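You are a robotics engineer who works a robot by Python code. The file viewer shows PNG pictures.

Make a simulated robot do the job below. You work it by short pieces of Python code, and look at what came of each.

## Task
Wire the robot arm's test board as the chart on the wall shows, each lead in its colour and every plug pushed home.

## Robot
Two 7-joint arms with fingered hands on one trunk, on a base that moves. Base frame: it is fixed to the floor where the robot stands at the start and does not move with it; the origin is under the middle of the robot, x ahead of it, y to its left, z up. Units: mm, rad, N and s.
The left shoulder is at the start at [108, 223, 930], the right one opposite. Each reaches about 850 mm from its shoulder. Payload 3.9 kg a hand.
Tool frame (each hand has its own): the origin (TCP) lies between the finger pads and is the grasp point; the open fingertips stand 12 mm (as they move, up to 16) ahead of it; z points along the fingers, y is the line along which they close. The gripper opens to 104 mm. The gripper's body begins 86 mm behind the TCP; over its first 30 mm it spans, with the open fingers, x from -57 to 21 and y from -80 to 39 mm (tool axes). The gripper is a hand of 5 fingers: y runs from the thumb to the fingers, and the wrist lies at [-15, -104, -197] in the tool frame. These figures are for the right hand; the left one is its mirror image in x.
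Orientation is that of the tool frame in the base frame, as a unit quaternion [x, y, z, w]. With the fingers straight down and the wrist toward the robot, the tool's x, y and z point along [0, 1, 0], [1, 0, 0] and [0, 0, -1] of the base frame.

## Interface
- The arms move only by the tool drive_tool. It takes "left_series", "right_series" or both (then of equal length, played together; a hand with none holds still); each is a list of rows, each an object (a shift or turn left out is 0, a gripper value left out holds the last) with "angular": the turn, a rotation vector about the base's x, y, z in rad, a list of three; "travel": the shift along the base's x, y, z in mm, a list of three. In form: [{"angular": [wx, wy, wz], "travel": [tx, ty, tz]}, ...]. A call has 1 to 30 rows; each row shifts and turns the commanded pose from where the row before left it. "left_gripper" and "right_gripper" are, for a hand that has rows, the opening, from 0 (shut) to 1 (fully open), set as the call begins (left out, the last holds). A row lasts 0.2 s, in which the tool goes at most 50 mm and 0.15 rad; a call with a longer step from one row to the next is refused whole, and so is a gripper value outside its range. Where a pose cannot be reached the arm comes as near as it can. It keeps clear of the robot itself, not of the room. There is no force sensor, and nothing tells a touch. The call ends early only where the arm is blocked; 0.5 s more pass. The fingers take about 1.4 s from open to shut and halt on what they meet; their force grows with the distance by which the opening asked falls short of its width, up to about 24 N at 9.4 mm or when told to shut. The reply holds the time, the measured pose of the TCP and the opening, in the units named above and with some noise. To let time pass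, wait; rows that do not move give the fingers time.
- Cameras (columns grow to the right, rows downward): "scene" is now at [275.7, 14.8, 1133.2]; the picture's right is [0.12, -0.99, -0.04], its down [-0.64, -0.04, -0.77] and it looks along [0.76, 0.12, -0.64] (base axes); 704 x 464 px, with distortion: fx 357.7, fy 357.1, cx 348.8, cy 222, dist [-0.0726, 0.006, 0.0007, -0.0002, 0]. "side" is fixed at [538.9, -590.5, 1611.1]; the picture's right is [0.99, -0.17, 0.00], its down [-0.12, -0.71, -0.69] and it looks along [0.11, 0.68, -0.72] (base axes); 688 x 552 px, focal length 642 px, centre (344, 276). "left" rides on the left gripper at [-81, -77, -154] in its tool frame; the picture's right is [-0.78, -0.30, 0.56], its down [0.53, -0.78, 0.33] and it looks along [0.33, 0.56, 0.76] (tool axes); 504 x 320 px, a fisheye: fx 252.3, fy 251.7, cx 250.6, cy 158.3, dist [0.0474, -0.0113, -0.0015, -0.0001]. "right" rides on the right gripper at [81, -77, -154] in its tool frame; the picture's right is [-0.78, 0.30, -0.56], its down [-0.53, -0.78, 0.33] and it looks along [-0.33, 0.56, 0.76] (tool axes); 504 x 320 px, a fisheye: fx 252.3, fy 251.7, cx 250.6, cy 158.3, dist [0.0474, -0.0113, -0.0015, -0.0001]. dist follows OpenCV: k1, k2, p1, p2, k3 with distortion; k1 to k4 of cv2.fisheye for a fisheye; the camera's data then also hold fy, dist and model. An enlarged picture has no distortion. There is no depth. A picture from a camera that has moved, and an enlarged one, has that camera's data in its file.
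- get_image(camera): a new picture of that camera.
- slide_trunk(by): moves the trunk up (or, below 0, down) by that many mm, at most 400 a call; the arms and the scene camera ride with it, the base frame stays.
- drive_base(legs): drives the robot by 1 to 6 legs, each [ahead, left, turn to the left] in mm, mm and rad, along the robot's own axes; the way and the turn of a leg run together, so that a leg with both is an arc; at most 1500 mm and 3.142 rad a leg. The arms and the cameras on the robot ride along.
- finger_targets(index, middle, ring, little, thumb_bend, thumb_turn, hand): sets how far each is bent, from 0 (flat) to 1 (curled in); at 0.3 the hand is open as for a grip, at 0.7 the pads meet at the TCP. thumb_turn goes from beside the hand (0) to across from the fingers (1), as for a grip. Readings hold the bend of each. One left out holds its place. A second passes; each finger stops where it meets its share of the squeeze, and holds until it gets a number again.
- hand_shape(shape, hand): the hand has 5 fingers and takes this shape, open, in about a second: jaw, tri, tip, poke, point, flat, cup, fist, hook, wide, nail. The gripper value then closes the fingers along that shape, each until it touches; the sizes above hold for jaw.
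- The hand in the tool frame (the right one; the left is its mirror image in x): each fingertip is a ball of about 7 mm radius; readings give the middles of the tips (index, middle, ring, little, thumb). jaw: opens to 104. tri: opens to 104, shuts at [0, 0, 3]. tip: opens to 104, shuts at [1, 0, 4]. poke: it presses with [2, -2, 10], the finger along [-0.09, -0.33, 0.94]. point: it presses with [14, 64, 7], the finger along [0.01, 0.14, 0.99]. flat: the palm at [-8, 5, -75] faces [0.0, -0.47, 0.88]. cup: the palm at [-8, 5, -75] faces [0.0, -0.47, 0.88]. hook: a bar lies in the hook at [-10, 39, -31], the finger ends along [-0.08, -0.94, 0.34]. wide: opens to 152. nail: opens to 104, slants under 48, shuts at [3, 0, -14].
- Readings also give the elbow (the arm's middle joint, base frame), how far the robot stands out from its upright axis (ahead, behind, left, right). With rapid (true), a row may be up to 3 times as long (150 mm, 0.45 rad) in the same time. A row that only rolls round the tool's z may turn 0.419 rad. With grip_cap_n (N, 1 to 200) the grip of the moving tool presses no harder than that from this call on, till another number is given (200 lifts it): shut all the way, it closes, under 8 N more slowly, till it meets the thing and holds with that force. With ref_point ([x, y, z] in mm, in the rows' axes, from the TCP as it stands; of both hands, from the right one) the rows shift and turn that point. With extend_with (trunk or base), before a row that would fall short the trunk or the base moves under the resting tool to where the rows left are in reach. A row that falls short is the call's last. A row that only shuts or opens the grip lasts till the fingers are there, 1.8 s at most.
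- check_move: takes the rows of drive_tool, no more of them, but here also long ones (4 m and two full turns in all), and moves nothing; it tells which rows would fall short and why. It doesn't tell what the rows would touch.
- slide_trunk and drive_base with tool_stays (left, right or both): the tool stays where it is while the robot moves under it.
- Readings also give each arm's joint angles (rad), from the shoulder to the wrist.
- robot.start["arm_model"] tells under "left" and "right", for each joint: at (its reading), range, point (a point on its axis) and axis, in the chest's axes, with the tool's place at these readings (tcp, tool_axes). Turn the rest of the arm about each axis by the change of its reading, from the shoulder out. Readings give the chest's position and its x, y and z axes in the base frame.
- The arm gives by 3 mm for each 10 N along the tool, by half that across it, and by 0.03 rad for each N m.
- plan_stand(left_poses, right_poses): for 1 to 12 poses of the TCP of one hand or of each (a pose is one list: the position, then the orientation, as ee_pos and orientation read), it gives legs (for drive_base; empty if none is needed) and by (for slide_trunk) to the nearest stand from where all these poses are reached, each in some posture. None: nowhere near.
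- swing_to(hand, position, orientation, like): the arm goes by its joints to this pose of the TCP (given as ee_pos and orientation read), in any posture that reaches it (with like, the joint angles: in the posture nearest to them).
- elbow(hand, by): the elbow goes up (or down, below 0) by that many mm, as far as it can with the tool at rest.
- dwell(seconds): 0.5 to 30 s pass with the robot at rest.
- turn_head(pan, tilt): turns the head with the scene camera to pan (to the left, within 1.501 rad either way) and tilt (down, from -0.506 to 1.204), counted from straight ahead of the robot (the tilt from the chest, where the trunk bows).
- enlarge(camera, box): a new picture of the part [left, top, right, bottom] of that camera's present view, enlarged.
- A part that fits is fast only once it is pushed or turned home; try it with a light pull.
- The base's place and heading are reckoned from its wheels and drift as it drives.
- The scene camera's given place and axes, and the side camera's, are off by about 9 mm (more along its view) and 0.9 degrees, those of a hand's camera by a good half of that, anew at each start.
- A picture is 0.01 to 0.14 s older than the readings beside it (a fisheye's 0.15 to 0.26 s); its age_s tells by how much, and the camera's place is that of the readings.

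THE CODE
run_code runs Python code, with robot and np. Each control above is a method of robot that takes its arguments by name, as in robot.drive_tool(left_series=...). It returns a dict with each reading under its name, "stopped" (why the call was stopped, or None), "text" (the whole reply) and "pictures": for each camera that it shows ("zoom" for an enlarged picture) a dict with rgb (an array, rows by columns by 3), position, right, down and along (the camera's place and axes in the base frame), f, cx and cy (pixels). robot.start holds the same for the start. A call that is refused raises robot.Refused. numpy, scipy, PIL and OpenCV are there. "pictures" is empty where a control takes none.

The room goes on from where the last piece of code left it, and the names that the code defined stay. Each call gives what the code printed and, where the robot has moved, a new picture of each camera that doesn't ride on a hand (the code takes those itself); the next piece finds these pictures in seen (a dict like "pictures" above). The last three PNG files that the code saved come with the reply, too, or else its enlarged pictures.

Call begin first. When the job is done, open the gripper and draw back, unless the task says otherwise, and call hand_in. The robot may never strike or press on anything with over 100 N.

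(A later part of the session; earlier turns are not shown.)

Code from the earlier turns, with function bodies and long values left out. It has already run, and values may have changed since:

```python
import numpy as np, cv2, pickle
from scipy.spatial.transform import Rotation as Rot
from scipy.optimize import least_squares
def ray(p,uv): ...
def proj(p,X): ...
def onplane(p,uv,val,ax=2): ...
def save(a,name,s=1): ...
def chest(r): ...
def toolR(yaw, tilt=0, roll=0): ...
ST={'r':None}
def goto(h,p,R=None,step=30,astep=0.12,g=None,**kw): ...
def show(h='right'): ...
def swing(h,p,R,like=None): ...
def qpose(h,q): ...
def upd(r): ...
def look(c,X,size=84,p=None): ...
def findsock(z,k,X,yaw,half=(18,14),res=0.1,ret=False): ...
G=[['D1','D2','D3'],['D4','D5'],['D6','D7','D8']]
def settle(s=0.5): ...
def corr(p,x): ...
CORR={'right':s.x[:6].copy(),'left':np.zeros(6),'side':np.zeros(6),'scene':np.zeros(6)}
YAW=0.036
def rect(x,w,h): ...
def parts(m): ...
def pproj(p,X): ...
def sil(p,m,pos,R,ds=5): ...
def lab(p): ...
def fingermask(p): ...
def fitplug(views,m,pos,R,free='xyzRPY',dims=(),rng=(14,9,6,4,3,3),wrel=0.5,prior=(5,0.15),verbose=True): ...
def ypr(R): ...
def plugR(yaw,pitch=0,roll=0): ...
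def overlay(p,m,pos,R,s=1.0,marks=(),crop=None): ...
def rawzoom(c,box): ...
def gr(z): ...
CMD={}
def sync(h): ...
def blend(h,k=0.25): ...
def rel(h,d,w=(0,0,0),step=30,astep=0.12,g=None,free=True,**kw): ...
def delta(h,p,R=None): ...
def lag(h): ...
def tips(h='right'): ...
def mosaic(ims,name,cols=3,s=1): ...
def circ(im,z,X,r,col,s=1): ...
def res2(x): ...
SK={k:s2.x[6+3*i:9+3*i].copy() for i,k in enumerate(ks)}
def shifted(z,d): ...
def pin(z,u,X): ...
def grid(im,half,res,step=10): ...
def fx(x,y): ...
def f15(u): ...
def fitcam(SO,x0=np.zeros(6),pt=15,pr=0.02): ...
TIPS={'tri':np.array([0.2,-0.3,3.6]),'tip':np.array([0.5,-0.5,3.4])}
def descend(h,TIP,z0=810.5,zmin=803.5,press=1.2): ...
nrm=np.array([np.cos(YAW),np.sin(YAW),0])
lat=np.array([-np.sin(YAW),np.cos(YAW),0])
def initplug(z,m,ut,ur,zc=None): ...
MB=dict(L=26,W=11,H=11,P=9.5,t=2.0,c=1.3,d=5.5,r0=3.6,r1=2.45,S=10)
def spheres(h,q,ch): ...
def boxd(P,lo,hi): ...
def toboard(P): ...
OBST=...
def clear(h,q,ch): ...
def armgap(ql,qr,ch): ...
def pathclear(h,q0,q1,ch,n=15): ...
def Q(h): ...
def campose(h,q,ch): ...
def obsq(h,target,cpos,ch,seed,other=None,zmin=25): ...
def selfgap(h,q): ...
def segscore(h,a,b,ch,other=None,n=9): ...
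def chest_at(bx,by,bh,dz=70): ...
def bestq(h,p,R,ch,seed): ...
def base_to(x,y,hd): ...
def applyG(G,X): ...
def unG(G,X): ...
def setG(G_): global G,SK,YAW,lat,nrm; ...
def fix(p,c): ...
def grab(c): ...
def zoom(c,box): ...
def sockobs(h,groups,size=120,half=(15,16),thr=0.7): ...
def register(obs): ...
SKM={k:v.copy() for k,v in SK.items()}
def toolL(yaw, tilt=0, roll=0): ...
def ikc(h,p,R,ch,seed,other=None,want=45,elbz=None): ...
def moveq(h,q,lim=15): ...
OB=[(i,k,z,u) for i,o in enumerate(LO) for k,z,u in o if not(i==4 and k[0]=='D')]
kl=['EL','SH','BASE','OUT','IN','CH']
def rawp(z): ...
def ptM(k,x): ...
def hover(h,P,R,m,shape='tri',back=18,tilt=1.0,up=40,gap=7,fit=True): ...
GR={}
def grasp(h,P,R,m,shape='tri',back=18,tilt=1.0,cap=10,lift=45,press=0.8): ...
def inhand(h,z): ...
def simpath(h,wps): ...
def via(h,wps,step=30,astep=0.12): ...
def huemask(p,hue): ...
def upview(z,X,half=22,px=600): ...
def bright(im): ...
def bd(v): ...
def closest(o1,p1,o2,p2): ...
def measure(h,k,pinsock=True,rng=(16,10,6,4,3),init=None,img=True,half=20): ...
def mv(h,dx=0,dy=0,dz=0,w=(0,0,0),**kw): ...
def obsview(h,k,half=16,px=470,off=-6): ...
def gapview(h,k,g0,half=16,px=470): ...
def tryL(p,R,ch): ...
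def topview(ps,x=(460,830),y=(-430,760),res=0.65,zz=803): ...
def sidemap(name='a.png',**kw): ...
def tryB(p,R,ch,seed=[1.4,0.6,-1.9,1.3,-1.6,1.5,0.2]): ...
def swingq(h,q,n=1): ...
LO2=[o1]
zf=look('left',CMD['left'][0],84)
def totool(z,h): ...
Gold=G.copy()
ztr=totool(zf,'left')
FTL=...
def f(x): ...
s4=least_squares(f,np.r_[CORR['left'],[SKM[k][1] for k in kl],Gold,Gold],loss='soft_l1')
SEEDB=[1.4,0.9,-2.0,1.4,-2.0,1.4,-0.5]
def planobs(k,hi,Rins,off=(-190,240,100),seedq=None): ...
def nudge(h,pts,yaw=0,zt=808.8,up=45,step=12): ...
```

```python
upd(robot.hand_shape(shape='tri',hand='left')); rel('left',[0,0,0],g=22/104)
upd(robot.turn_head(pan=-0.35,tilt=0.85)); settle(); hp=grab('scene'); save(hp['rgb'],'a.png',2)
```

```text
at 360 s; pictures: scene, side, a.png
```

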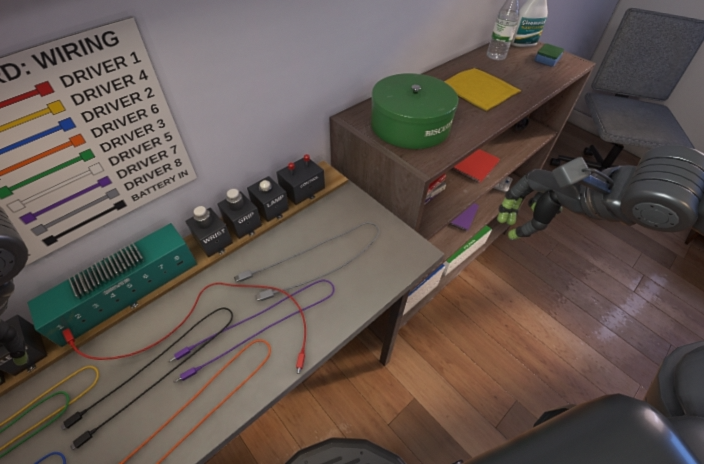

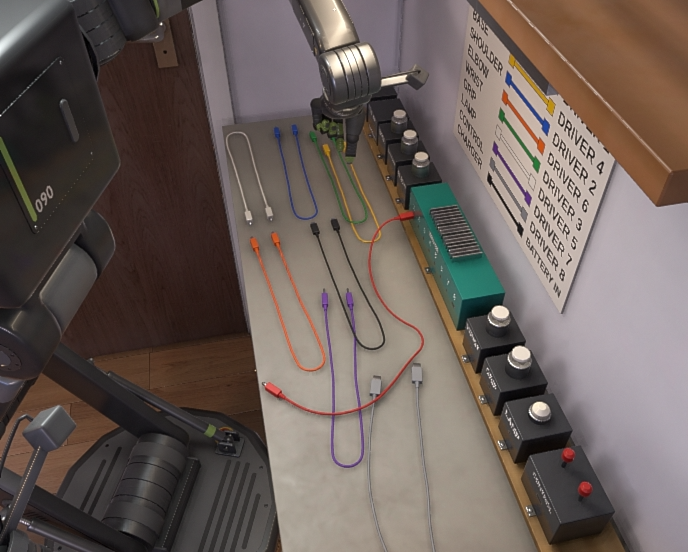

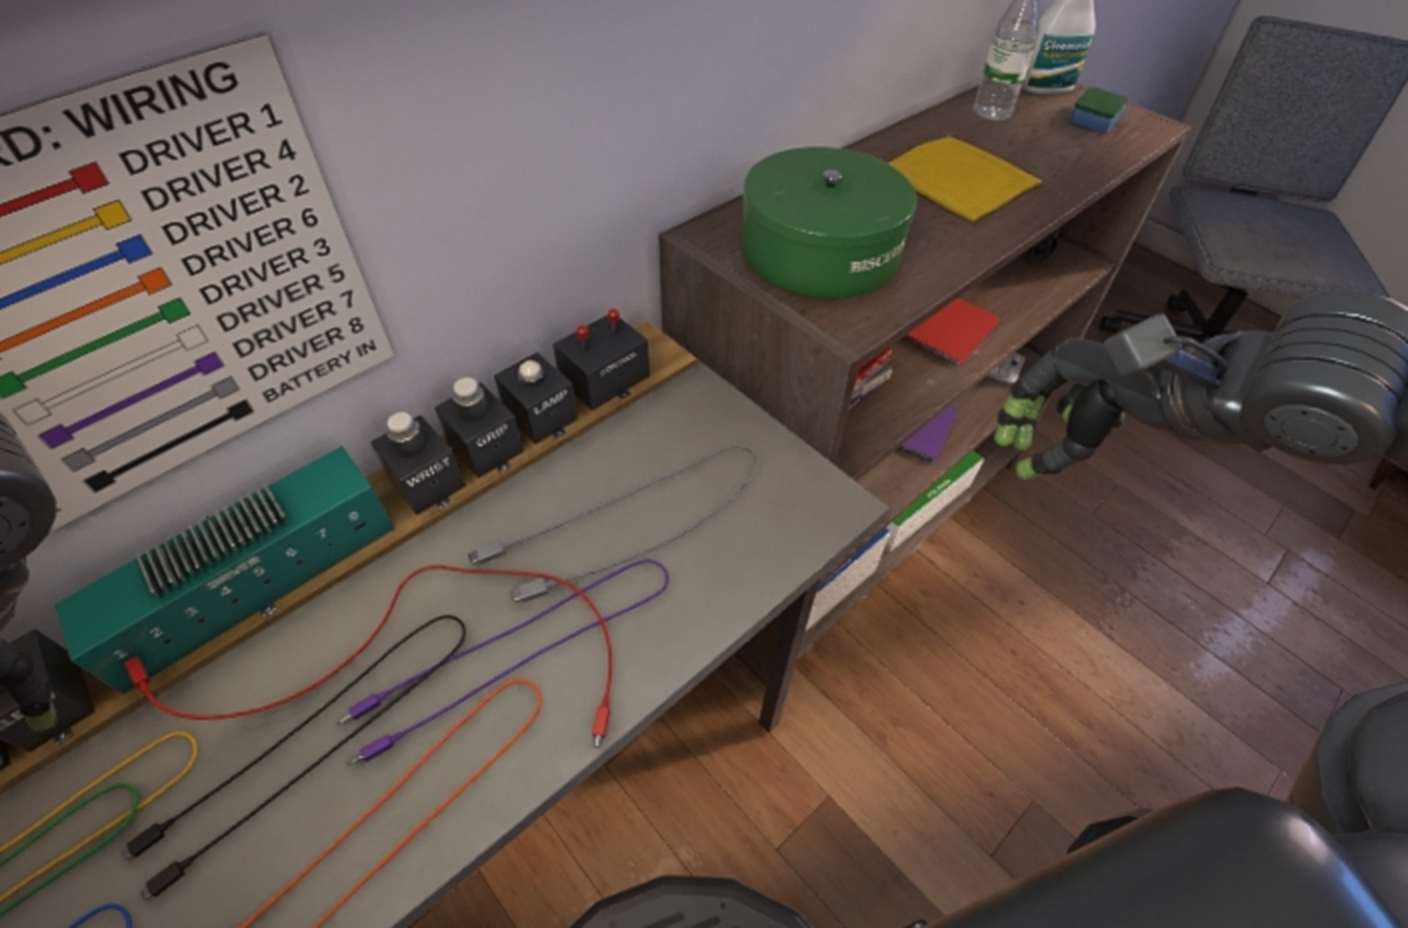

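```python
for n,u,zz in [('cab back',(660,232),921),('cab front',(850,363),921),('tin front',(830,297),921),('tin L',(745,245),921),('tin R',(908,255),921),('leg',(768,727),0),('corner',(886,508),799),('D8',(359,526),845)]:
    X=onplane(hp,(u[0]/2,u[1]/2),zz); print(n,X.round(),toboard(X[None]).round())
OBST['cab']=([-250,-1400,0],[110,-415,925]); OBST['tin']=([-150,-720,900],[80,-470,1045])
st=(200,-250,-0.35); c2=chest_at(*st)
for n,p,hd in [('g1',[725,-45,812],80),('g2',[660,-55,812],75),('CO',SK['CO']-nrm*20,2),('D8',SK['D8']-nrm*20,2),('pur',[612,125,812],85),('WR',SK['WR']-nrm*20,2)]:
    print('  ',n,tryB(p,toolL(np.radians(hd),0.02),c2))
for k in ['D8','CO']:
    qi,e=ikc('left',SK[k]-nrm*45,toolL(YAW,0.02),c2,SEEDB)
    for seed in [[0.2,0.3,-0.15,1.6,1.4,-1.25,1.7],[0.8,0.3,-0.8,1.0,1.3,-0.4,0.4],[0.8,0.3,-1.0,1.3,0,-0.6,1.0]]:
        q,cst,c,a=obsq('right',SK[k],SK[k]+[-230,-250,110],c2,np.array(seed),qi); print(k,q,round(cst,1),bd(c-SK[k]).round(),a.round(),clear('right',q,c2),armgap(qi,q,c2).round())
```

```text
cab back [ 939. -439.  921.] [[ 118. -440.  921.]]
cab front [ 616. -442.  921.] [[-205. -432.  921.]]
tin front [ 707. -508.  921.] [[-116. -501.  921.]]
tin L [ 848. -503.  921.] [[  25. -501.  921.]]
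tin R [ 704. -647.  921.] [[-124. -640.  921.]]
leg [ 581. -389.    0.] [[-238. -378.    0.]]
corner [ 510. -414.  799.] [[-310. -400.  799.]]
D8 [814.  41. 845.] [[  9.  45. 845.]]
   g1 e1 m0.38 (20, 'knobs') [1.4, 0.7, -2.0, 0.9, -1.1, 1.6, 0.3]
   g2 e0 m0.47 (64, 'knobs') [1.4, 0.8, -2.0, 1.3, -1.2, 1.5, 0.5]
   CO e3 m0.10 (28, 'tin') [1.3, -0.2, -2.0, 0.1, -1.7, 1.7, -0.8]
   D8 e0 m0.48 (59, 'knobs') [1.5, 0.9, -2.0, 1.3, -1.9, 1.5, -0.6]
   pur e0 m0.49 (87, 'knobs') [1.3, 1.2, -2.0, 1.4, -1.3, 1.5, 0.4]
   WR e0 m0.43 (59, 'knobs') [1.5, 0.7, -2.0, 1.3, -1.8, 1.6, -0.5]
D8 [ 0.34  0.11 -0.91  1.72  0.99 -0.96  1.59] 4.5 [-247. -341.  176.] [-24. -23.] (np.float64(44.37406237091636), 'table') 182.0
D8 [ 0.73 -0.08 -1.15  1.16  0.64 -0.24 -0.07] 0.0 [-244. -244.  111.] [-24. -12.] (np.float64(44.95874860096407), 'boxes') 70.0
D8 [ 0.92 -0.03 -1.45  1.16  0.   -0.18  0.87] 0.0 [-244. -243.  111.] [-23. -12.] (np.float64(44.96394991786117), 'boxes') 70.0
CO [ 0.1   0.47 -0.28  1.78  1.56 -1.35  1.59] 2.4 [-293. -303.  125.] [-37. -23.] (np.float64(43.9032570936584), 'cab') 207.0
CO [ 0.61  0.77 -0.59  1.7   1.8  -1.05  0.19] 15.5 [-323. -297.  305.] [-3. -9.] (np.float64(42.973214118341275), 'cab') 123.0
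CO [ 0.58  0.73 -0.86  2.04  0.97 -0.61  0.81] 15.6 [-351. -156.  280.] [-3.  0.] (np.float64(43.72601748406737), 'cab') 73.0
at 360 s; pictures: none, as the robot has not moved
```

```python
OBST['tin']=([-150,-720,900],[80,-490,1045]); OBST['cab']=([-215,-1400,0],[110,-420,925])
c2=chest_at(230,140,0.2); ch=chest(ST['r'])
for k in ['D8','CO','D7','LA']:
    qi,e=ikc('right',SK[k]-nrm*20,toolR(YAW,0.02),c2,[1.2,0.5,-1.4,1.2,0.9,-1.6,2.2]); print(k,qi,round(e,1))
    if k in('D7','LA'): continue
    for seed in [[0.9,0.35,-1.2,1.5,-1.3,0.6,-1.5],[1.0,0.35,-1.4,1.3,-0.5,0.5,0.5],[0.8,0.3,-1.0,1.3,0.8,-0.6,1.0],[1.2,0.35,-1.7,1.3,-1.0,0.5,1.5]]:
        q,cst,c,a=obsq('left',SK[k],SK[k]+[-200,280,110],c2,np.array(seed),qi); print('   ',q,round(cst,1),bd(c-SK[k]).round(),a.round(),clear('left',q,c2),armgap(q,qi,c2).round(),selfgap('left',q).round(),'path now',round(segscore('left',Q('left'),q,ch,Q('right'))))
```

```text
D8 [ 1.46  0.23 -2.05  1.07  1.38 -1.63  2.65] 0.0
    [ 0.33  0.51 -0.94  1.85 -1.96  0.48 -0.81] 0.0 [-190.  287.  110.] [ 20. -14.] (np.float64(44.995620468289076), 'table') 98.0 112.0 path now 37
    [ 0.91  0.57 -1.39  1.38 -0.61  0.52  0.54] 3.0 [-205.  323.   25.] [ 3. -0.] (np.float64(44.046304501528766), 'handle') 69.0 218.0 path now 45
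    [ 0.55  0.44 -0.7   1.41  1.86 -0.68 -1.25] 0.5 [-222.  298.  119.] [16. -4.] (np.float64(44.80194148001095), 'boxes') 70.0 165.0 path now 22
    [ 1.12  0.59 -1.65  1.36 -0.28  0.47  0.69] 1.6 [-209.  326.   60.] [ 3. -5.] (np.float64(43.78406899372624), 'handle') 68.0 236.0 path now 50
CO [ 1.38  0.96 -1.9   1.24  1.04 -1.41  2.23] 0.0
    [ 0.73  0.19 -1.39  1.51 -1.33  0.59 -1.32] 6.3 [-151.  421.  110.] [ 37. -23.] (np.float64(44.601518931912665), 'table') 209.0 118.0 path now 26
    [ 0.85 -0.12 -1.27  1.25 -0.4  -0.42  0.51] 0.3 [-201.  304.  115.] [ 35. -23.] (np.float64(44.92291501480595), 'knobs') 70.0 89.0 path now 76
    [ 0.97 -0.13 -1.51  1.06  0.07 -0.08  0.9 ] 0.5 [-223.  303.  122.] [16. -6.] (np.float64(44.78793517881017), 'boxes') 76.0 108.0 path now 59
    [ 0.94 -0.07 -1.48  1.21 -0.88 -0.38  1.53] 0.4 [-212.  302.  120.] [37. -9.] (np.float64(44.806459520751375), 'knobs') 70.0 111.0 path now 69
D7 [ 1.44  0.14 -2.05  0.97  1.4  -1.64  2.64] 0.0
LA [ 1.45  0.79 -2.    1.32  1.12 -1.5   2.42] 0.0
at 360 s; pictures: none, as the robot has not moved
```

```python
qLp=np.array([0.65,0.45,-1.0,1.9,-1.9,0.5,-0.8]); print(qpose('left',qLp)[0],segscore('left',Q('left'),qLp,ch,Q('right')),clear('left',qLp,c2),clear('right',Q('right'),c2),clear('right',Q('right'),chest_at(230,140,-0.05)),armgap(qLp,Q('right'),c2))
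moveq('left',qLp,lim=40)
base_to(230,140,0.2); upd(robot.turn_head(pan=-0.25,tilt=0.9))
ch=chest(ST['r']); q,e=ikc('right',np.array([670,-120,920.]),toolR(1.3,0.35),ch,[0.5,0.7,-0.6,1.9,0.7,-1.1,0.9]); print(q,segscore('right',Q('right'),q,ch,Q('left')))
moveq('right',q,lim=40); show()
goto('right',[680,-40,880],toolR(1.3,0.35)); o1=sockobs('right',[['D5','D6'],['D7','D8'],['WR']])
goto('right',[700,-200,880],toolR(0.7,0.35)); o2=sockobs('right',[['WR'],['GR'],['LA'],['CO']],size=100)
register(o1+o2)
```

```text
[ 575.6  -162.86 1057.34] 79.38602211486898 (np.float64(81.57624991674948), 'handle') (np.float64(186.23541874016712), 'table') (np.float64(146.7560370783325), 'cab') 247.93080457382212
  posture differs [ 0.22  0.09 -0.28  0.01 -0.1  -0.22  0.26] (np.float64(173.86366077633613), 'table')
[230.3, 137.6, 0.19] [443.0, 339.0, 443.0, 605.0]
[-0.2   0.86  0.12  2.25  0.59 -1.25  1.03] 97.99792970426267
  posture differs [ 0.3   0.01 -0.3   0.01 -0.    0.    0.  ] (np.float64(155.57338803553256), 'boxes')
right t 374.7 p [ 670.8 -119.9  919.1] x [0.253, 0.903, 0.347] y [0.963, -0.268, -0.004] w 17.6 q [-0.206, 0.843, 0.136, 2.25, 0.6, -1.244, 1.012] elb [304.7, -327.2, 1013.2]
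   D5 0.85 [-3.6  0.5]   D6 0.86 [-3.6  0.3]   D7 0.92 [-3.8 -0.2]   D8 0.78 [-4.1 -0.4]   WR 0.85 [-5.  -1.2]
   WR 0.83 [-2.2 -2.1]   GR 0.86 [-3.4 -3.4]   LA 0.91 [-5.2 -4.6]   CO 0.46 [-6.5  0.1]
G [-2.15 -7.65] -0.0122 res [0.38 0.21 0.21 0.5  0.99 0.64 0.3  0.22]
at 378 s; pictures: scene, side, 735_zoom.png, 736_zoom.png, 737_zoom.png
```

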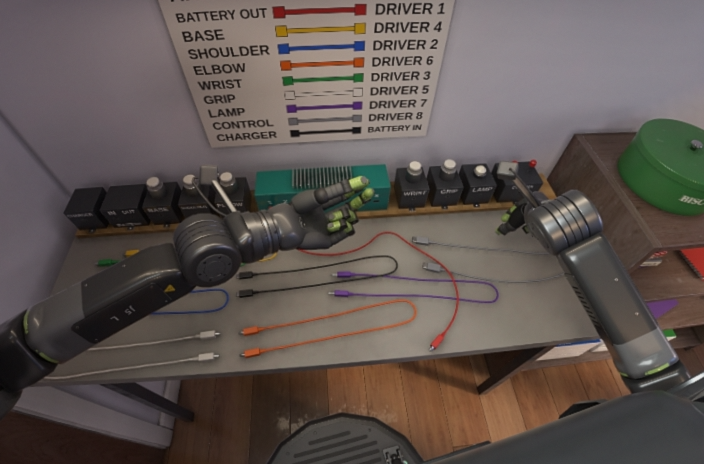

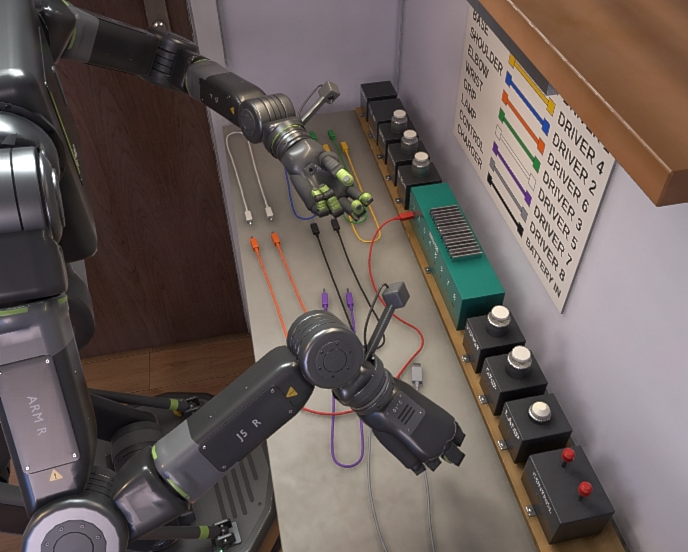

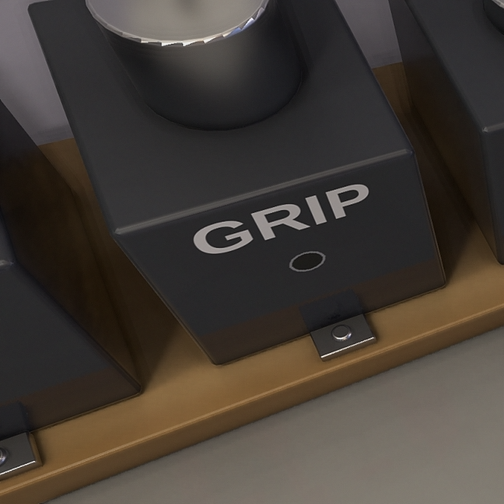

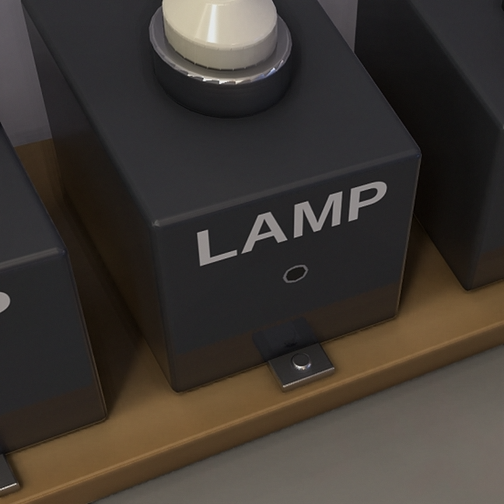

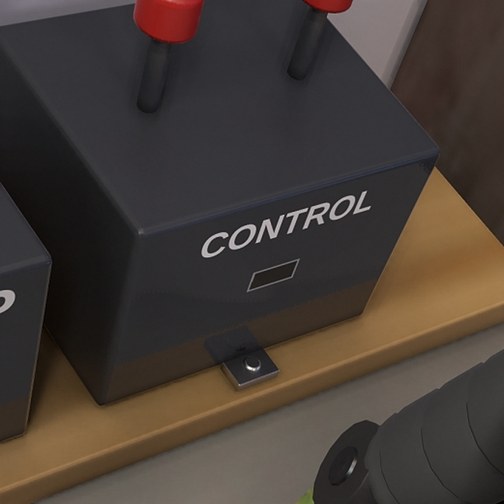

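```python
MR=dict(MB,hue=0)
P0=np.array([492,-24,804.5]);R0=plugR(np.radians(131))
wps=[([600,-100,900],toolR(np.radians(100),0.1)),([506,-38,860],toolR(np.radians(131),0.02))]
if simpath('right',wps):
    via('right',wps); z=hover('right',P0,R0,MR); show()
    P1,R1,_=fitplug([z],MR,P0,R0,free='xyY',rng=(25,16,10,6,4,3),prior=(10,0.3))
    save(overlay(z,MR,P1,R1,1.2),'a.png')
```

```text
[(137, (128, 'table'), np.float64(0.0)), (135, (110, 'table'), np.float64(4.9))] [-0.52  1.02 -0.13  2.49  0.56 -0.95  0.34] ['every row is in reach']
right t 383.2 p [503.9 -37.2 850.6] x [-0.659, 0.752, 0.016] y [0.752, 0.659, 0.002] w 17.8 q [-0.524, 1.068, -0.187, 2.492, 0.475, -0.902, 0.412] elb [274.5, -371.7, 1080.2]
fit n 58 inl 0.86 pos [492.87 -26.16 804.5 ] ypr [132.5  -0.    0. ] {}
at 383 s; pictures: scene, side, a.png
```

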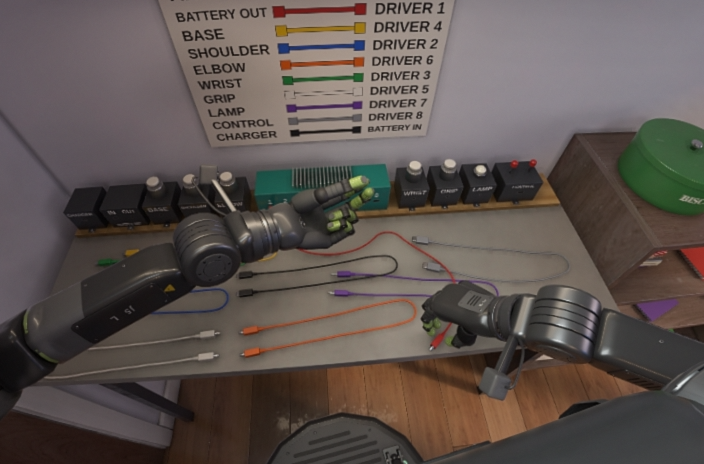

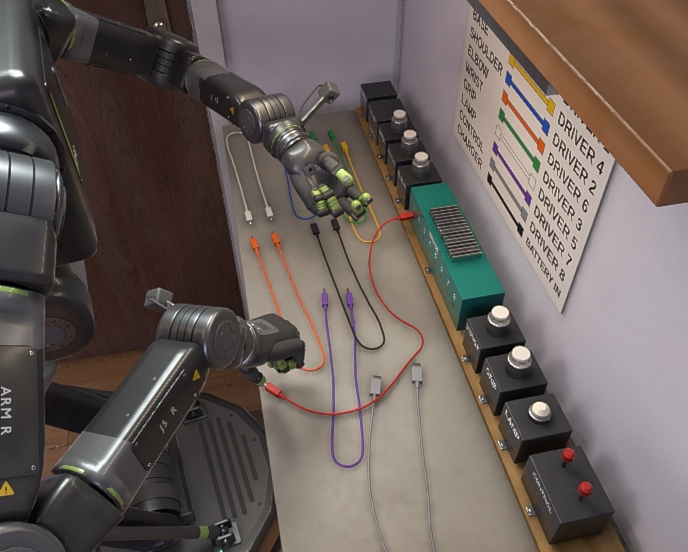

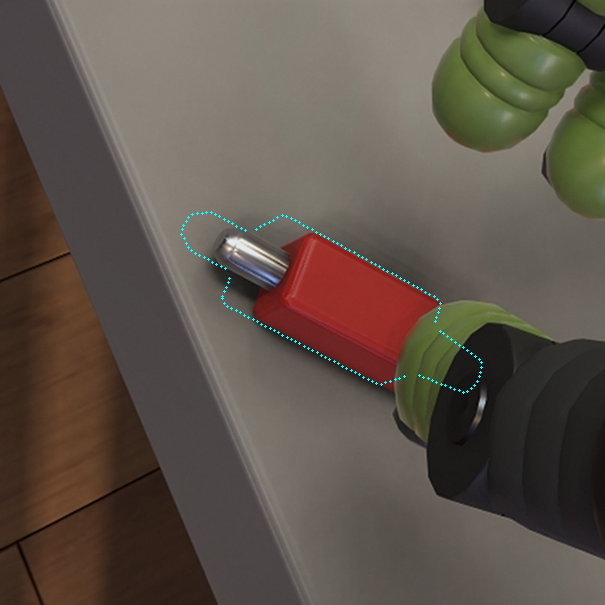

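```python
lib10='''
def plugmask(p,m):
    if m.get('hue') is not None: return huemask(p,m['hue'])
    L=lab(p); bg=np.median(L[...,0][(abs(L[...,1]-320)<25)&(abs(L[...,2]-335)<40)&(L[...,0]>55)])
    if m.get('tone')=='white': return (L[...,0]>bg*1.12)&(np.hypot(L[...,1]-320,L[...,2]-320)<45)
    if m.get('tone')=='black': return (L[...,0]<bg*0.55)
    return (L[...,2]<322)&(L[...,0]>35)
def coarse(z,m,P,R,rad=60,yaws=(-8,-4,0,4,8),ax=(2,)):
    M=plugmask(z,m).astype(np.float32)*2-1; M[fingermask(z)>0]=0; best=(-1e9,)
    M=np.pad(M,rad)
    for dy in yaws:
        R2=Rot.from_euler('z',np.radians(dy)).as_matrix()@R; c=P+R@[-13,0,0]; P2=c+R2@[13,0,0]
        _,Hs=sil(z,m,P2,R2,ds=50); T=np.zeros(z['rgb'].shape[:2],np.uint8); B=T.copy()
        cv2.fillConvexPoly(B,Hs[0].round().astype(np.int32),1); T=B.copy()
        for i in(1,2): cv2.fillConvexPoly(T,Hs[i].round().astype(np.int32),1)
        band=cv2.dilate(B,np.ones((21,21),np.uint8))-np.minimum(T,cv2.dilate(B,np.ones((21,21),np.uint8)))
        K=B.astype(np.float32)-band; S=cv2.matchTemplate(M,K,cv2.TM_CCORR); j,i=np.unravel_index(S.argmax(),S.shape)
        if S[j,i]>best[0]: best=(S[j,i],onplane(z,proj(z,P2)+[i-rad,j-rad],P2[ax[0]],ax[0]),R2)
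    return best[1],best[2]
def locate(z,m,P,R,rad=70,yaws=(-12,-8,-4,0,4,8,12)):
    P,R=coarse(z,m,P,R,rad,yaws); P,R,_=fitplug([z],m,P,R,free='xyY',rng=(7,5,3,3)); return P,R
'''
open('/workdir/lib10.py','w').write(lib10); exec(lib10)
P1,R1=locate(z,MR,P0,R0); save(overlay(z,MR,P1,R1,1.0),'a.png')
qLk=np.array([0.1,0.55,-0.2,2.15,-1.9,0.4,-0.8]); ch=chest(ST['r']); print(qpose('left',qLk)[0],segscore('left',Q('left'),qLk,ch,Q('right')))
moveq('left',qLk,lim=40)
```

```text
fit n 85 inl 0.71 pos [496.08 -29.54 804.5 ] ypr [132.48  -0.     0.  ] {}
[ 664.32  350.7  1141.46] 56.85191462288651
  posture differs [ 0.88  0.22 -1.09  0.01  0.75 -0.78 -0.3 ] (np.float64(55.285708035782136), 'left')
  posture differs [ 1.04  0.6  -1.43  0.01  0.63 -0.93 -0.16] (np.float64(-3.7080137441927263), 'left')
at 387 s; pictures: scene, side, a.png
```

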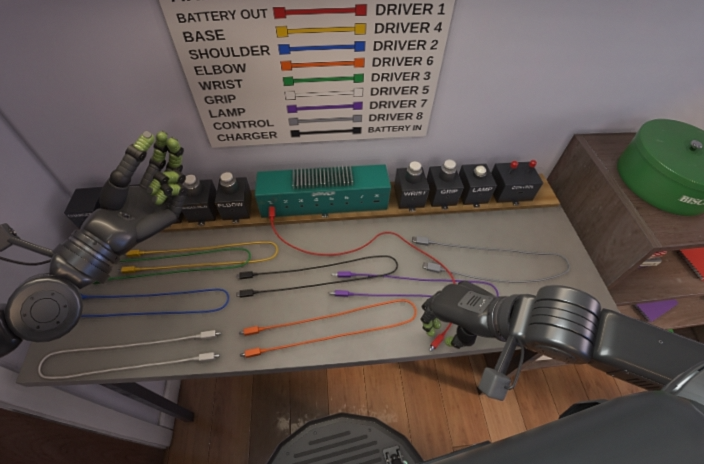

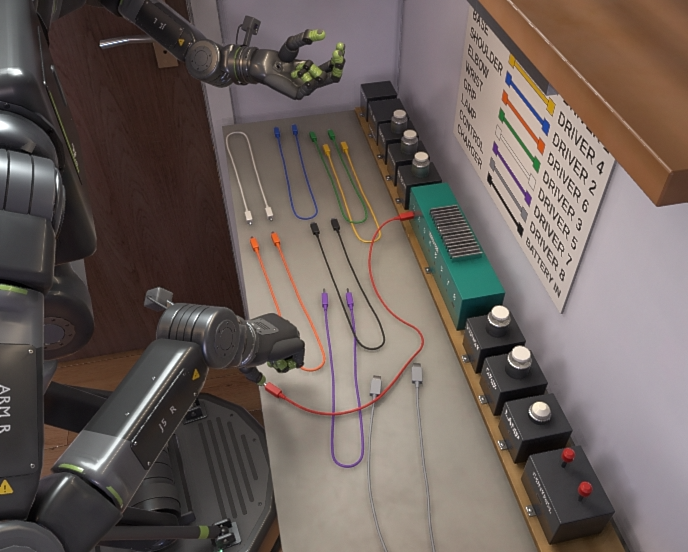

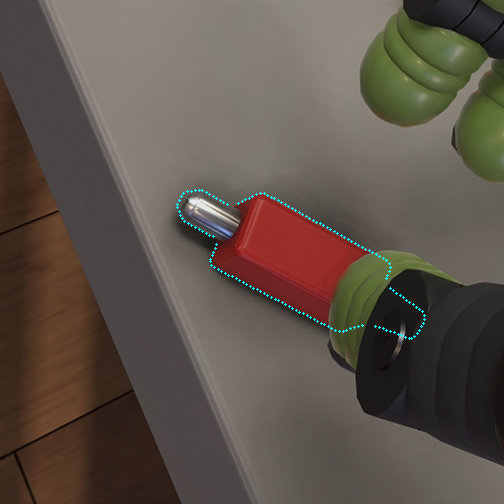

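```python
def swingq(h,q,n=1):
    q0=Q(h)
    for s in np.arange(1,n+1)/n:
        qq=q0*(1-s)+np.array(q)*s; p,R=qpose(h,qq); t0=ST['r']['time']; r=swing(h,p,R,qq); CMD[h]=[p,R]
        if r['stopped']: print('  at',s,'want',qq,'got',Q(h),r[h+'_ee_pos'],p,r['time']-t0); sync(h); raise RuntimeError('blocked')
        if np.abs(Q(h)-qq).max()>0.12:
            print('  posture differs',Q(h)-qq,clear(h,Q(h),chest(ST['r'])))
            if np.abs(Q(h)-qq).max()>0.35: raise RuntimeError('posture')
    blend(h,0.2)
show('left'); sync('left')
wps=[([690,230,1190],CMD['left'][1])]
print(simpath('left',wps))
via('left',wps); show('left'); print(clear('left',Q('left'),chest(ST['r'])))
```

```text
left t 386.6 p [ 663.4  351.7 1142.8] x [-0.467, -0.846, -0.256] y [0.707, -0.184, -0.683] w 23.5 q [1.138, 1.148, -1.628, 2.157, -1.269, -0.532, -0.956] elb [281.2, 670.6, 1164.0]
[(303, (4, 'left'), np.float64(0.0))] [ 1.32  0.78 -1.68  2.19 -0.66 -0.76 -1.49] ['every row is in reach']
True
left t 388.0 p [ 689.9  231.1 1188.9] x [-0.468, -0.846, -0.257] y [0.708, -0.184, -0.682] w 23.5 q [1.306, 0.78, -1.663, 2.192, -0.654, -0.752, -1.513] elb [392.2, 614.9, 1165.0]
(np.float64(50.5787548190694), 'handle')
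at 388 s; pictures: scene, side
```

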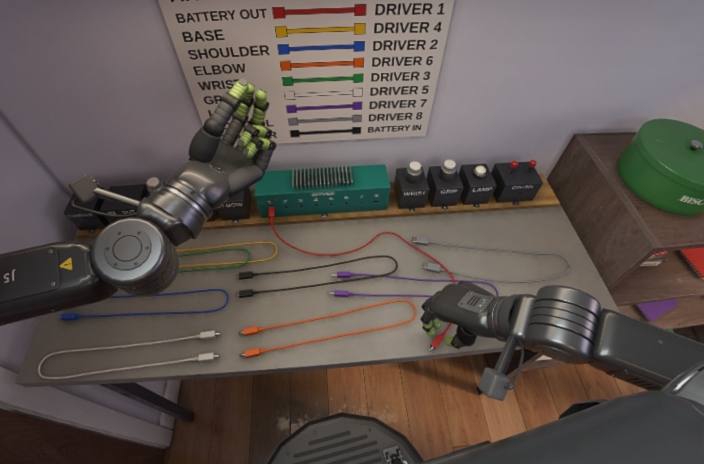

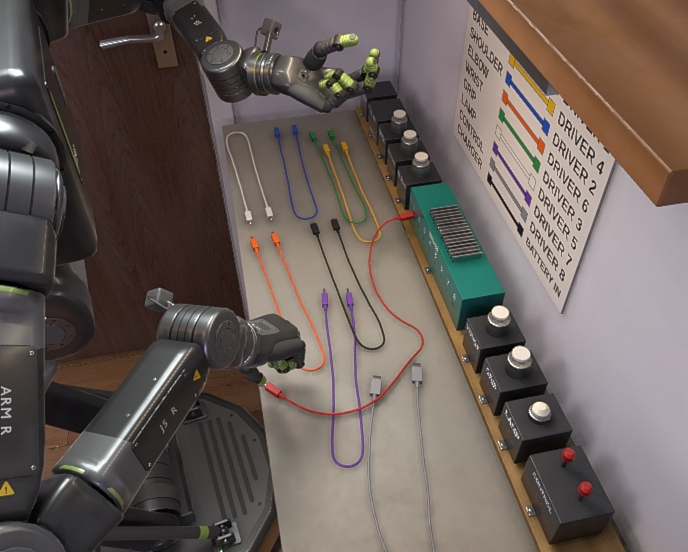

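```python
def putdown(h,gap=7,up=60):
    m=GR[h]['m']; TIP=TIPS['tri']*([1,1,1] if h=='right' else [-1,1,1]); tz=(CMD[h][0]+CMD[h][1]@TIP)[2]
    rel(h,[0,0,816-tz],step=15); rel(h,[0,0,-7],step=4,free=False); rel(h,[0,0,0],g=(m['W']+gap)/104); settle(); rel(h,[0,0,up],step=15)
za,zb,P2,R2=grasp('right',P1,R1,MR)
wps=[([540,-20,920],toolR(np.radians(125),0.15)),([585,150,900],toolR(np.radians(105),0.1)),([588,262,850],toolR(np.radians(95),0.02))]
if simpath('right',wps):
    via('right',wps); settle(); z=look('right',CMD['right'][0]+[0,0,-45],150)
    mosaic([overlay(zb,MR,P2,R2),z['rgb']],'a.png')
```

```text
descend [(809.0, 0.6), (807.5, 1.8), (806.0, 2.5), (804.5, 3.5)] contact 808.25
fit n 78 inl 0.99 pos [496.71 -31.45 804.5 ] ypr [134.46  -0.     0.  ] {}
width 5.7
[(250, (121, 'table'), np.float64(8.5)), (68, (96, 'table'), np.float64(0.1)), (11, (92, 'table'), np.float64(0.0))] [ 0.3  -0.08 -0.9   1.82 -0.36 -1.68  0.92] ['right hand would fall short: row 2 (row 2: joint 4 at its end (1 is at the shoulder); short by 58.0 mm and 0.122 rad; another posture of the arm reaches the last pose; with extend_with the robot looks for a place from which the rows are in reach)']
at 398 s; pictures: scene, side, 761_zoom.png, 765_zoom.png
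```

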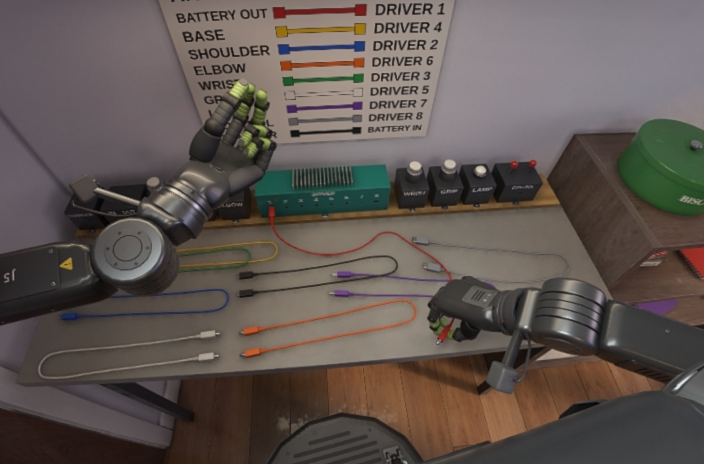

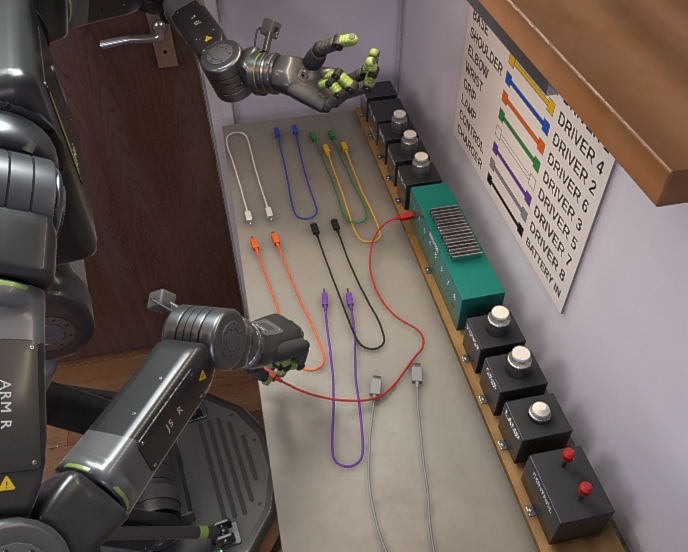

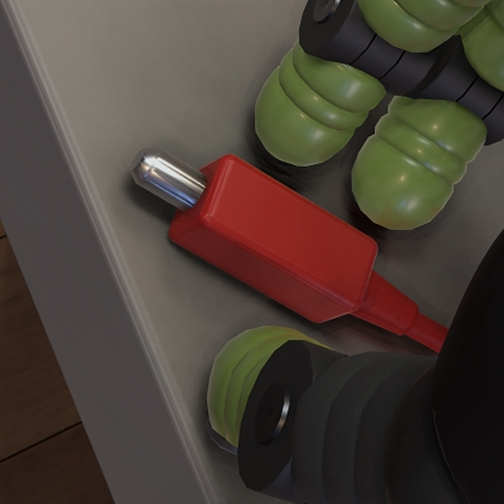

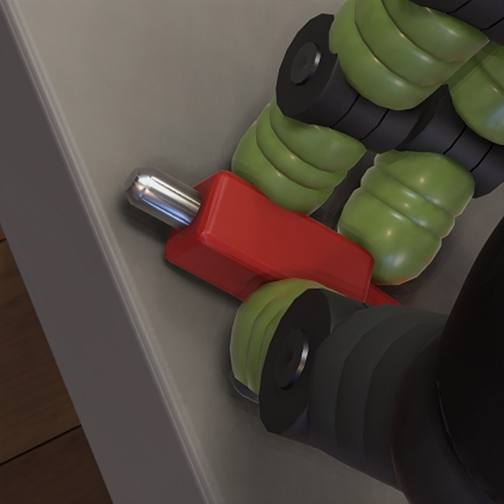

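```python
wps=[([570,10,875],toolR(np.radians(125),0.1)),([605,150,890],toolR(np.radians(105),0.1)),([588,255,840],toolR(np.radians(95),0.02))]
if simpath('right',wps):
    via('right',wps); settle(); z=look('right',CMD['right'][0]+[0,0,-35],150)
    save(z['rgb'],'a.png')
```

```text
[(239, (112, 'table'), np.float64(0.0)), (69, (90, 'table'), np.float64(0.0)), (23, (86, 'table'), np.float64(0.0))] [ 0.32 -0.03 -0.95  1.82 -0.31 -1.68  0.98] ['every row is in reach']
at 402 s; pictures: scene, side, a.png
```

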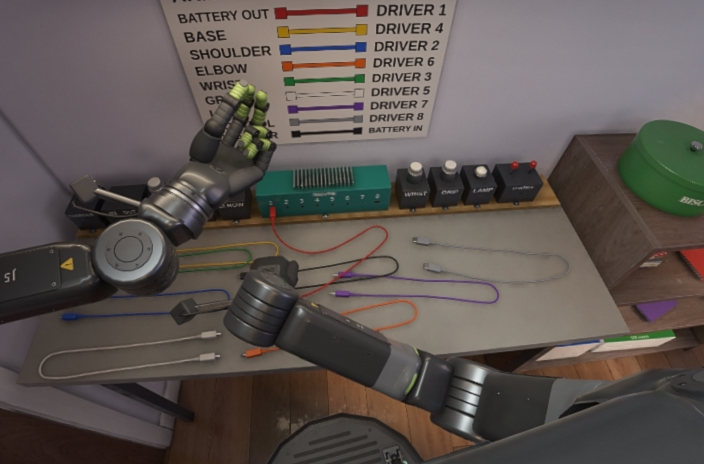

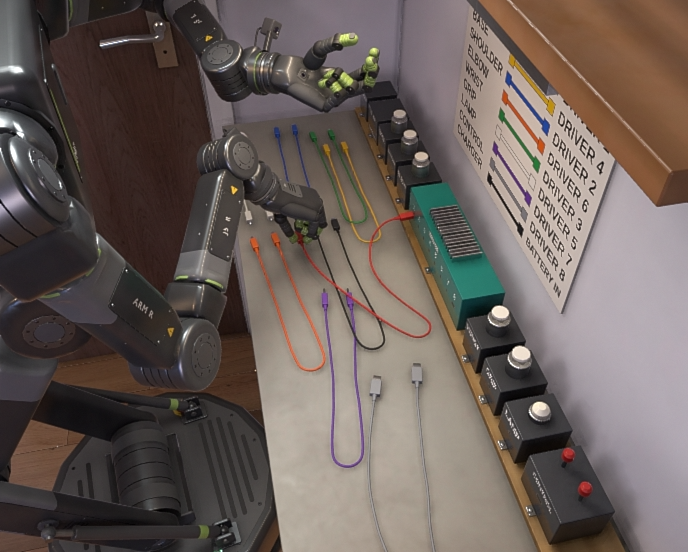

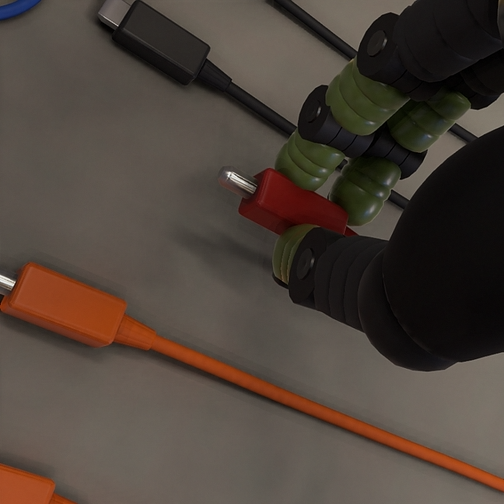

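```python
putdown('right')
goto('right',[630,290,860],toolR(np.radians(90),0.02)); settle(); b1=look('right',[618,318,803],84)
goto('right',[660,290,860],toolR(np.radians(90),0.5)); settle(); b2=look('right',[618,318,803],84)
MA=dict(L=26,W=15.5,H=8.5,P=9.3,t=2.0,c=1.0,w=12,h=4.5,r0=3.5,r1=2.4,S=10,tone='grey')
P0=np.array([657,-48,803.3]);R0=plugR(np.radians(72))
goto('right',[660,-30,870],toolR(np.radians(80),0.02))
z=hover('right',P0,R0,MA)
P1,R1=locate(z,MA,P0,R0)
mosaic([b1['rgb'],b2['rgb'],overlay(z,MA,P1,R1)],'a.png',s=1.25)
```

```text
fit n 112 inl 0.85 pos [659.91 -51.83 803.3 ] ypr [71.18 -0.    0.  ] {}
at 415 s; pictures: scene, side, a.png
```

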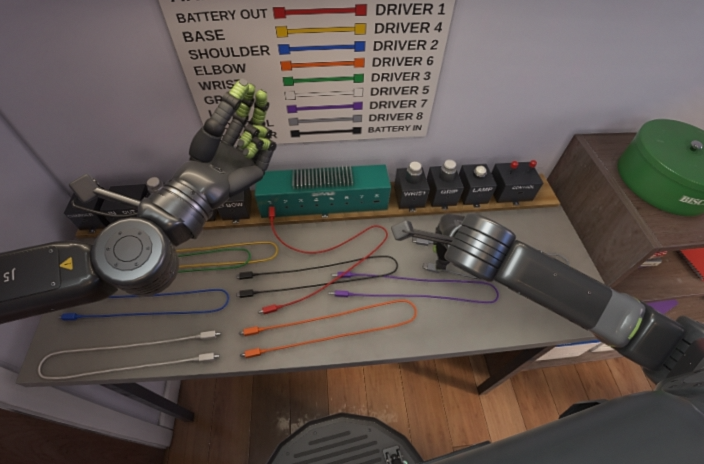

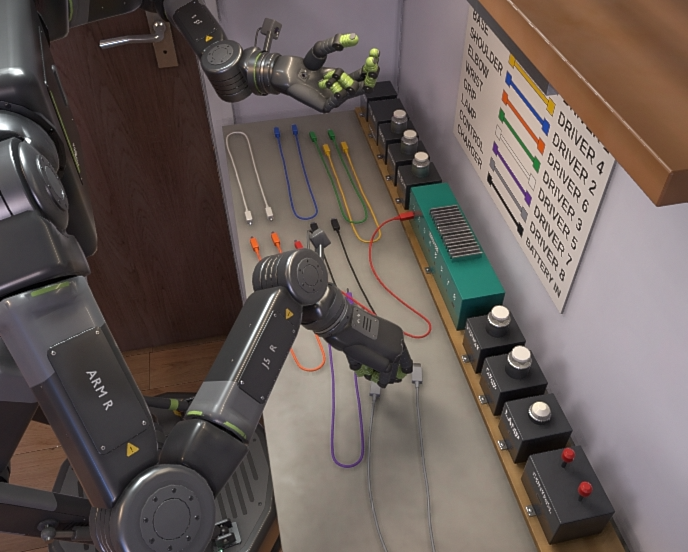

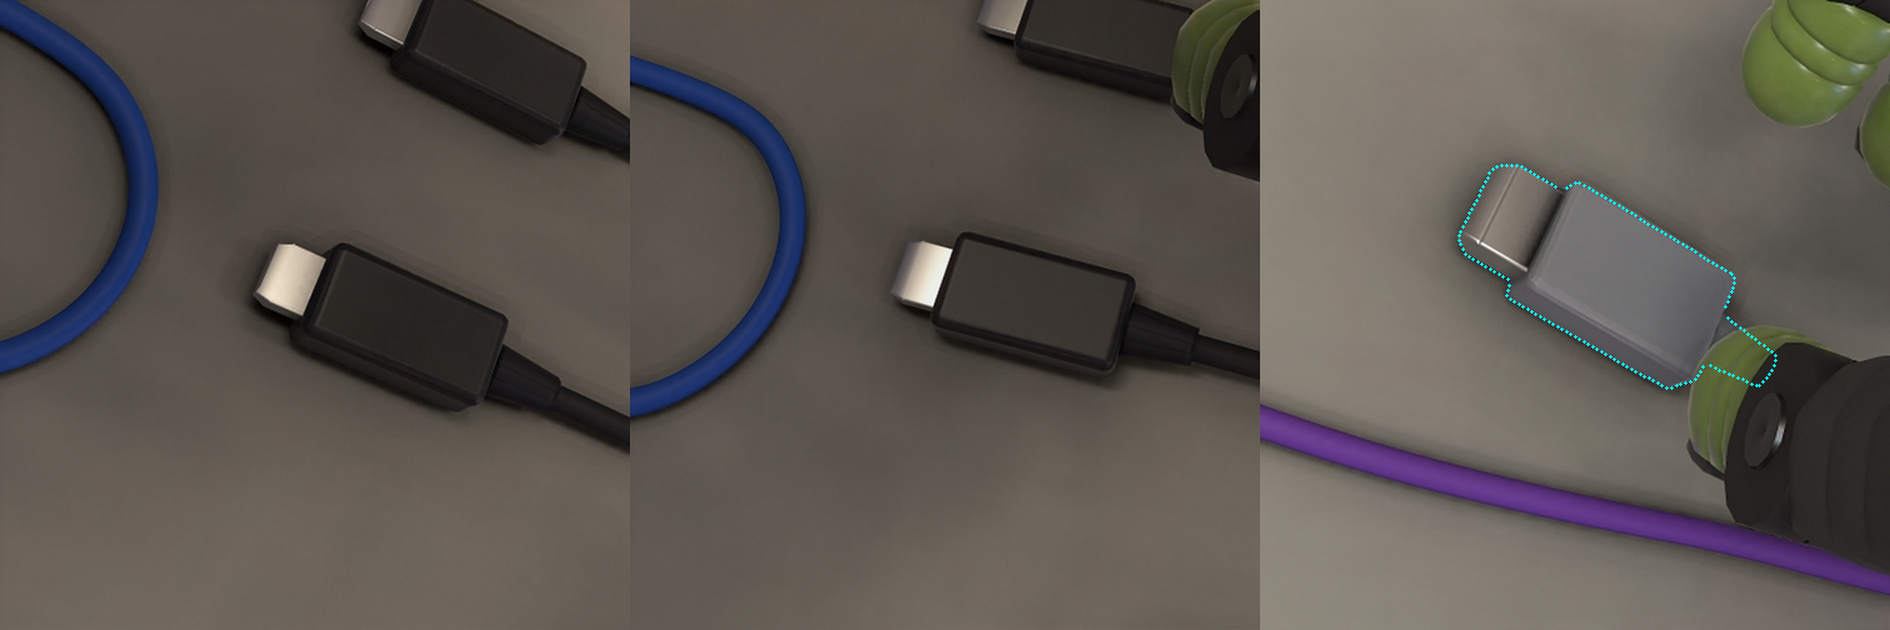

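```python
MC=dict(L=26,W=12.5,H=7.5,P=6.7,t=1.5,c=0.8,w=8.4,h=2.6,r0=3.5,r1=2.4,S=10,tone='black')
for zz,a_,b_ in [(b1,(213,218),(445,315)),(b2,(214,217),(454,277))]:
    Pb,Rb,l=initplug(zz,MC,a_,b_); Pb,Rb,_=fitplug([zz],MC,Pb,Rb,free='xyY',rng=(8,5),verbose=False); fitplug([zz],MC,Pb,Rb,free='xyY',dims=['L','W','H','P','w'],rng=(4,3,3))
def safe_to(h,p,R,n=3,lim=20,step=35):
    p0,R0=CMD[h]; w=Rot.from_matrix(R@R0.T).as_rotvec()
    for s in np.arange(1,n+1)/n:
        wp=[(p0+(np.array(p)-p0)*s,Rot.from_rotvec(w*s).as_matrix()@R0)]
        if not simpath(h,wp): raise RuntimeError('path')
        via(h,wp,step=step,astep=0.14); c=clear(h,Q(h),chest(ST['r']))
        if c[0]<lim: print('close',c,Q(h))
def obscands(k,hi,Rins,off=(-200,270,125),seedq=None,seeds=(),zcl=25):
    ho='left' if hi=='right' else 'right'; ch=chest(ST['r']); sg=1 if ho=='left' else -1
    qi,e=ikc(hi,SK[k]-nrm*45,Rins,ch,seedq if seedq is not None else ([1.2,0.5,-1.4,1.2,0.9,-1.6,2.2] if hi=='right' else SEEDB)); out=[]
    cp=SK[k]+nrm*off[0]+lat*off[1]*sg+[0,0,off[2]]
    OBST['table'][1][2]=800+zcl
    for seed in [Q(ho)]+list(seeds):
        q,cst,c,a=obsq(ho,SK[k],cp,ch,np.array(seed),qi); p,R=qpose(ho,q); out.append((cst,q,p,R))
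        print(' ',q,round(cst,1),'cam',bd(c-SK[k]).round(),a.round(),'gap',(armgap(q,qi,ch) if ho=='left' else armgap(qi,q,ch)).round(),'tcp',p.round(),'rot',round(np.linalg.norm(Rot.from_matrix(R@CMD[ho][1].T).as_rotvec()),2))
    OBST['table'][1][2]=800; print('  ins q',qi,round(e,1))
    return out
oc=obscands('D8','right',toolR(YAW,0.02),seeds=[[0.8,0.4,-1.0,1.4,0.3,-0.6,0.0],[0.7,0.4,-0.9,1.4,1.0,-0.6,-0.6],[0.8,0.3,-1.0,1.3,0.8,-0.6,1.0]])
```

```text
fit n 118 inl 0.97 pos [617.26 321.14 802.75] ypr [94.46 -0.    0.  ] {'L': 25.73, 'W': 12.71, 'H': 7.8, 'P': 6.29, 'w': 8.02}
fit n 118 inl 0.95 pos [617.97 321.48 802.75] ypr [94.08 -0.    0.  ] {'L': 25.74, 'W': 11.99, 'H': 7.33, 'P': 6.51, 'w': 7.38}
  [ 1.3   0.82 -1.91  2.19 -0.23 -0.57 -0.54] 3.9 cam [-279.  345.  117.] [ 4. -9.] gap 69.0 tcp [656. 249. 977.] rot 1.41
  [ 0.88  0.57 -0.99  1.58  0.95 -0.47 -0.42] 1.5 cam [-171.  277.  180.] [ 37. -23.] gap 69.0 tcp [810. 296. 977.] rot 2.93
  [ 0.51  0.49 -0.71  1.55  1.6  -0.53 -0.87] 0.3 cam [-228.  279.  135.] [20. -6.] gap 70.0 tcp [732. 251. 903.] rot 2.82
  [ 0.51  0.49 -0.71  1.55  1.6  -0.52 -0.87] 0.4 cam [-228.  279.  136.] [20. -6.] gap 70.0 tcp [732. 251. 903.] rot 2.82
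  ins q [ 1.48  0.26 -2.06  1.21  1.38 -1.64  2.75] 0.0
at 415 s; pictures: none, as the robot has not moved
```

```python
MC=dict(L=26,W=12.4,H=7.5,P=6.5,t=1.5,c=0.8,w=8.2,h=2.6,r0=3.5,r1=2.4,S=10,tone='black')
safe_to('left',oc[0][2],oc[0][3]); show('left'); settle()
zo=look('left',SK['D8']-nrm*10,84); print(findsock(zo,'D8',SK['D8'],YAW,half=(18,12))[1:])
za,zb,P2,R2=grasp('right',P1,R1,MA,back=17,tilt=0.0,cap=5,lift=42,press=1.2)
zc=look('right',P2+R2@[-12,0,42],84); P3,R3=inhand('right',zc)
mosaic([zo['rgb'],overlay(zb,MA,P2,R2),overlay(zc,MA,P3,R3)],'a.png',s=1.25)
```

```text
[(143, (32, 'handle'), np.float64(0.0))] [ 1.21  0.78 -1.67  2.26 -0.45 -0.82 -1.31] ['every row is in reach']
[(126, (15, 'handle'), np.float64(0.0))] [ 1.11  0.81 -1.63  2.26 -0.24 -0.75 -1.1 ] ['every row is in reach']
close (np.float64(14.321807294587188), 'handle') [ 1.11  0.8  -1.64  2.26 -0.25 -0.76 -1.1 ]
[(125, (4, 'handle'), np.float64(0.0))] [ 1.05  0.85 -1.62  2.19 -0.01 -0.55 -0.89] ['every row is in reach']
close (np.float64(2.922225145236254), 'handle') [ 1.05  0.85 -1.61  2.2  -0.01 -0.55 -0.9 ]
left t 418.8 p [655.8 250.1 976.4] x [-0.045, -0.584, 0.811] y [-0.144, -0.799, -0.584] w 23.5 q [1.049, 0.85, -1.614, 2.197, -0.005, -0.548, -0.895] elb [355.5, 629.3, 1110.3]
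(0.8658711314201355, array([803.99,  41.52, 847.85]))
descend [(809.0, -0.5), (807.5, 1.3), (806.0, 2.7)] contact 808.75
fit n 64 inl 0.97 pos [659.37 -51.47 803.3 ] ypr [74.3 -0.   0. ] {}
width 10.6
at 427 s; pictures: scene, side, a.png
```

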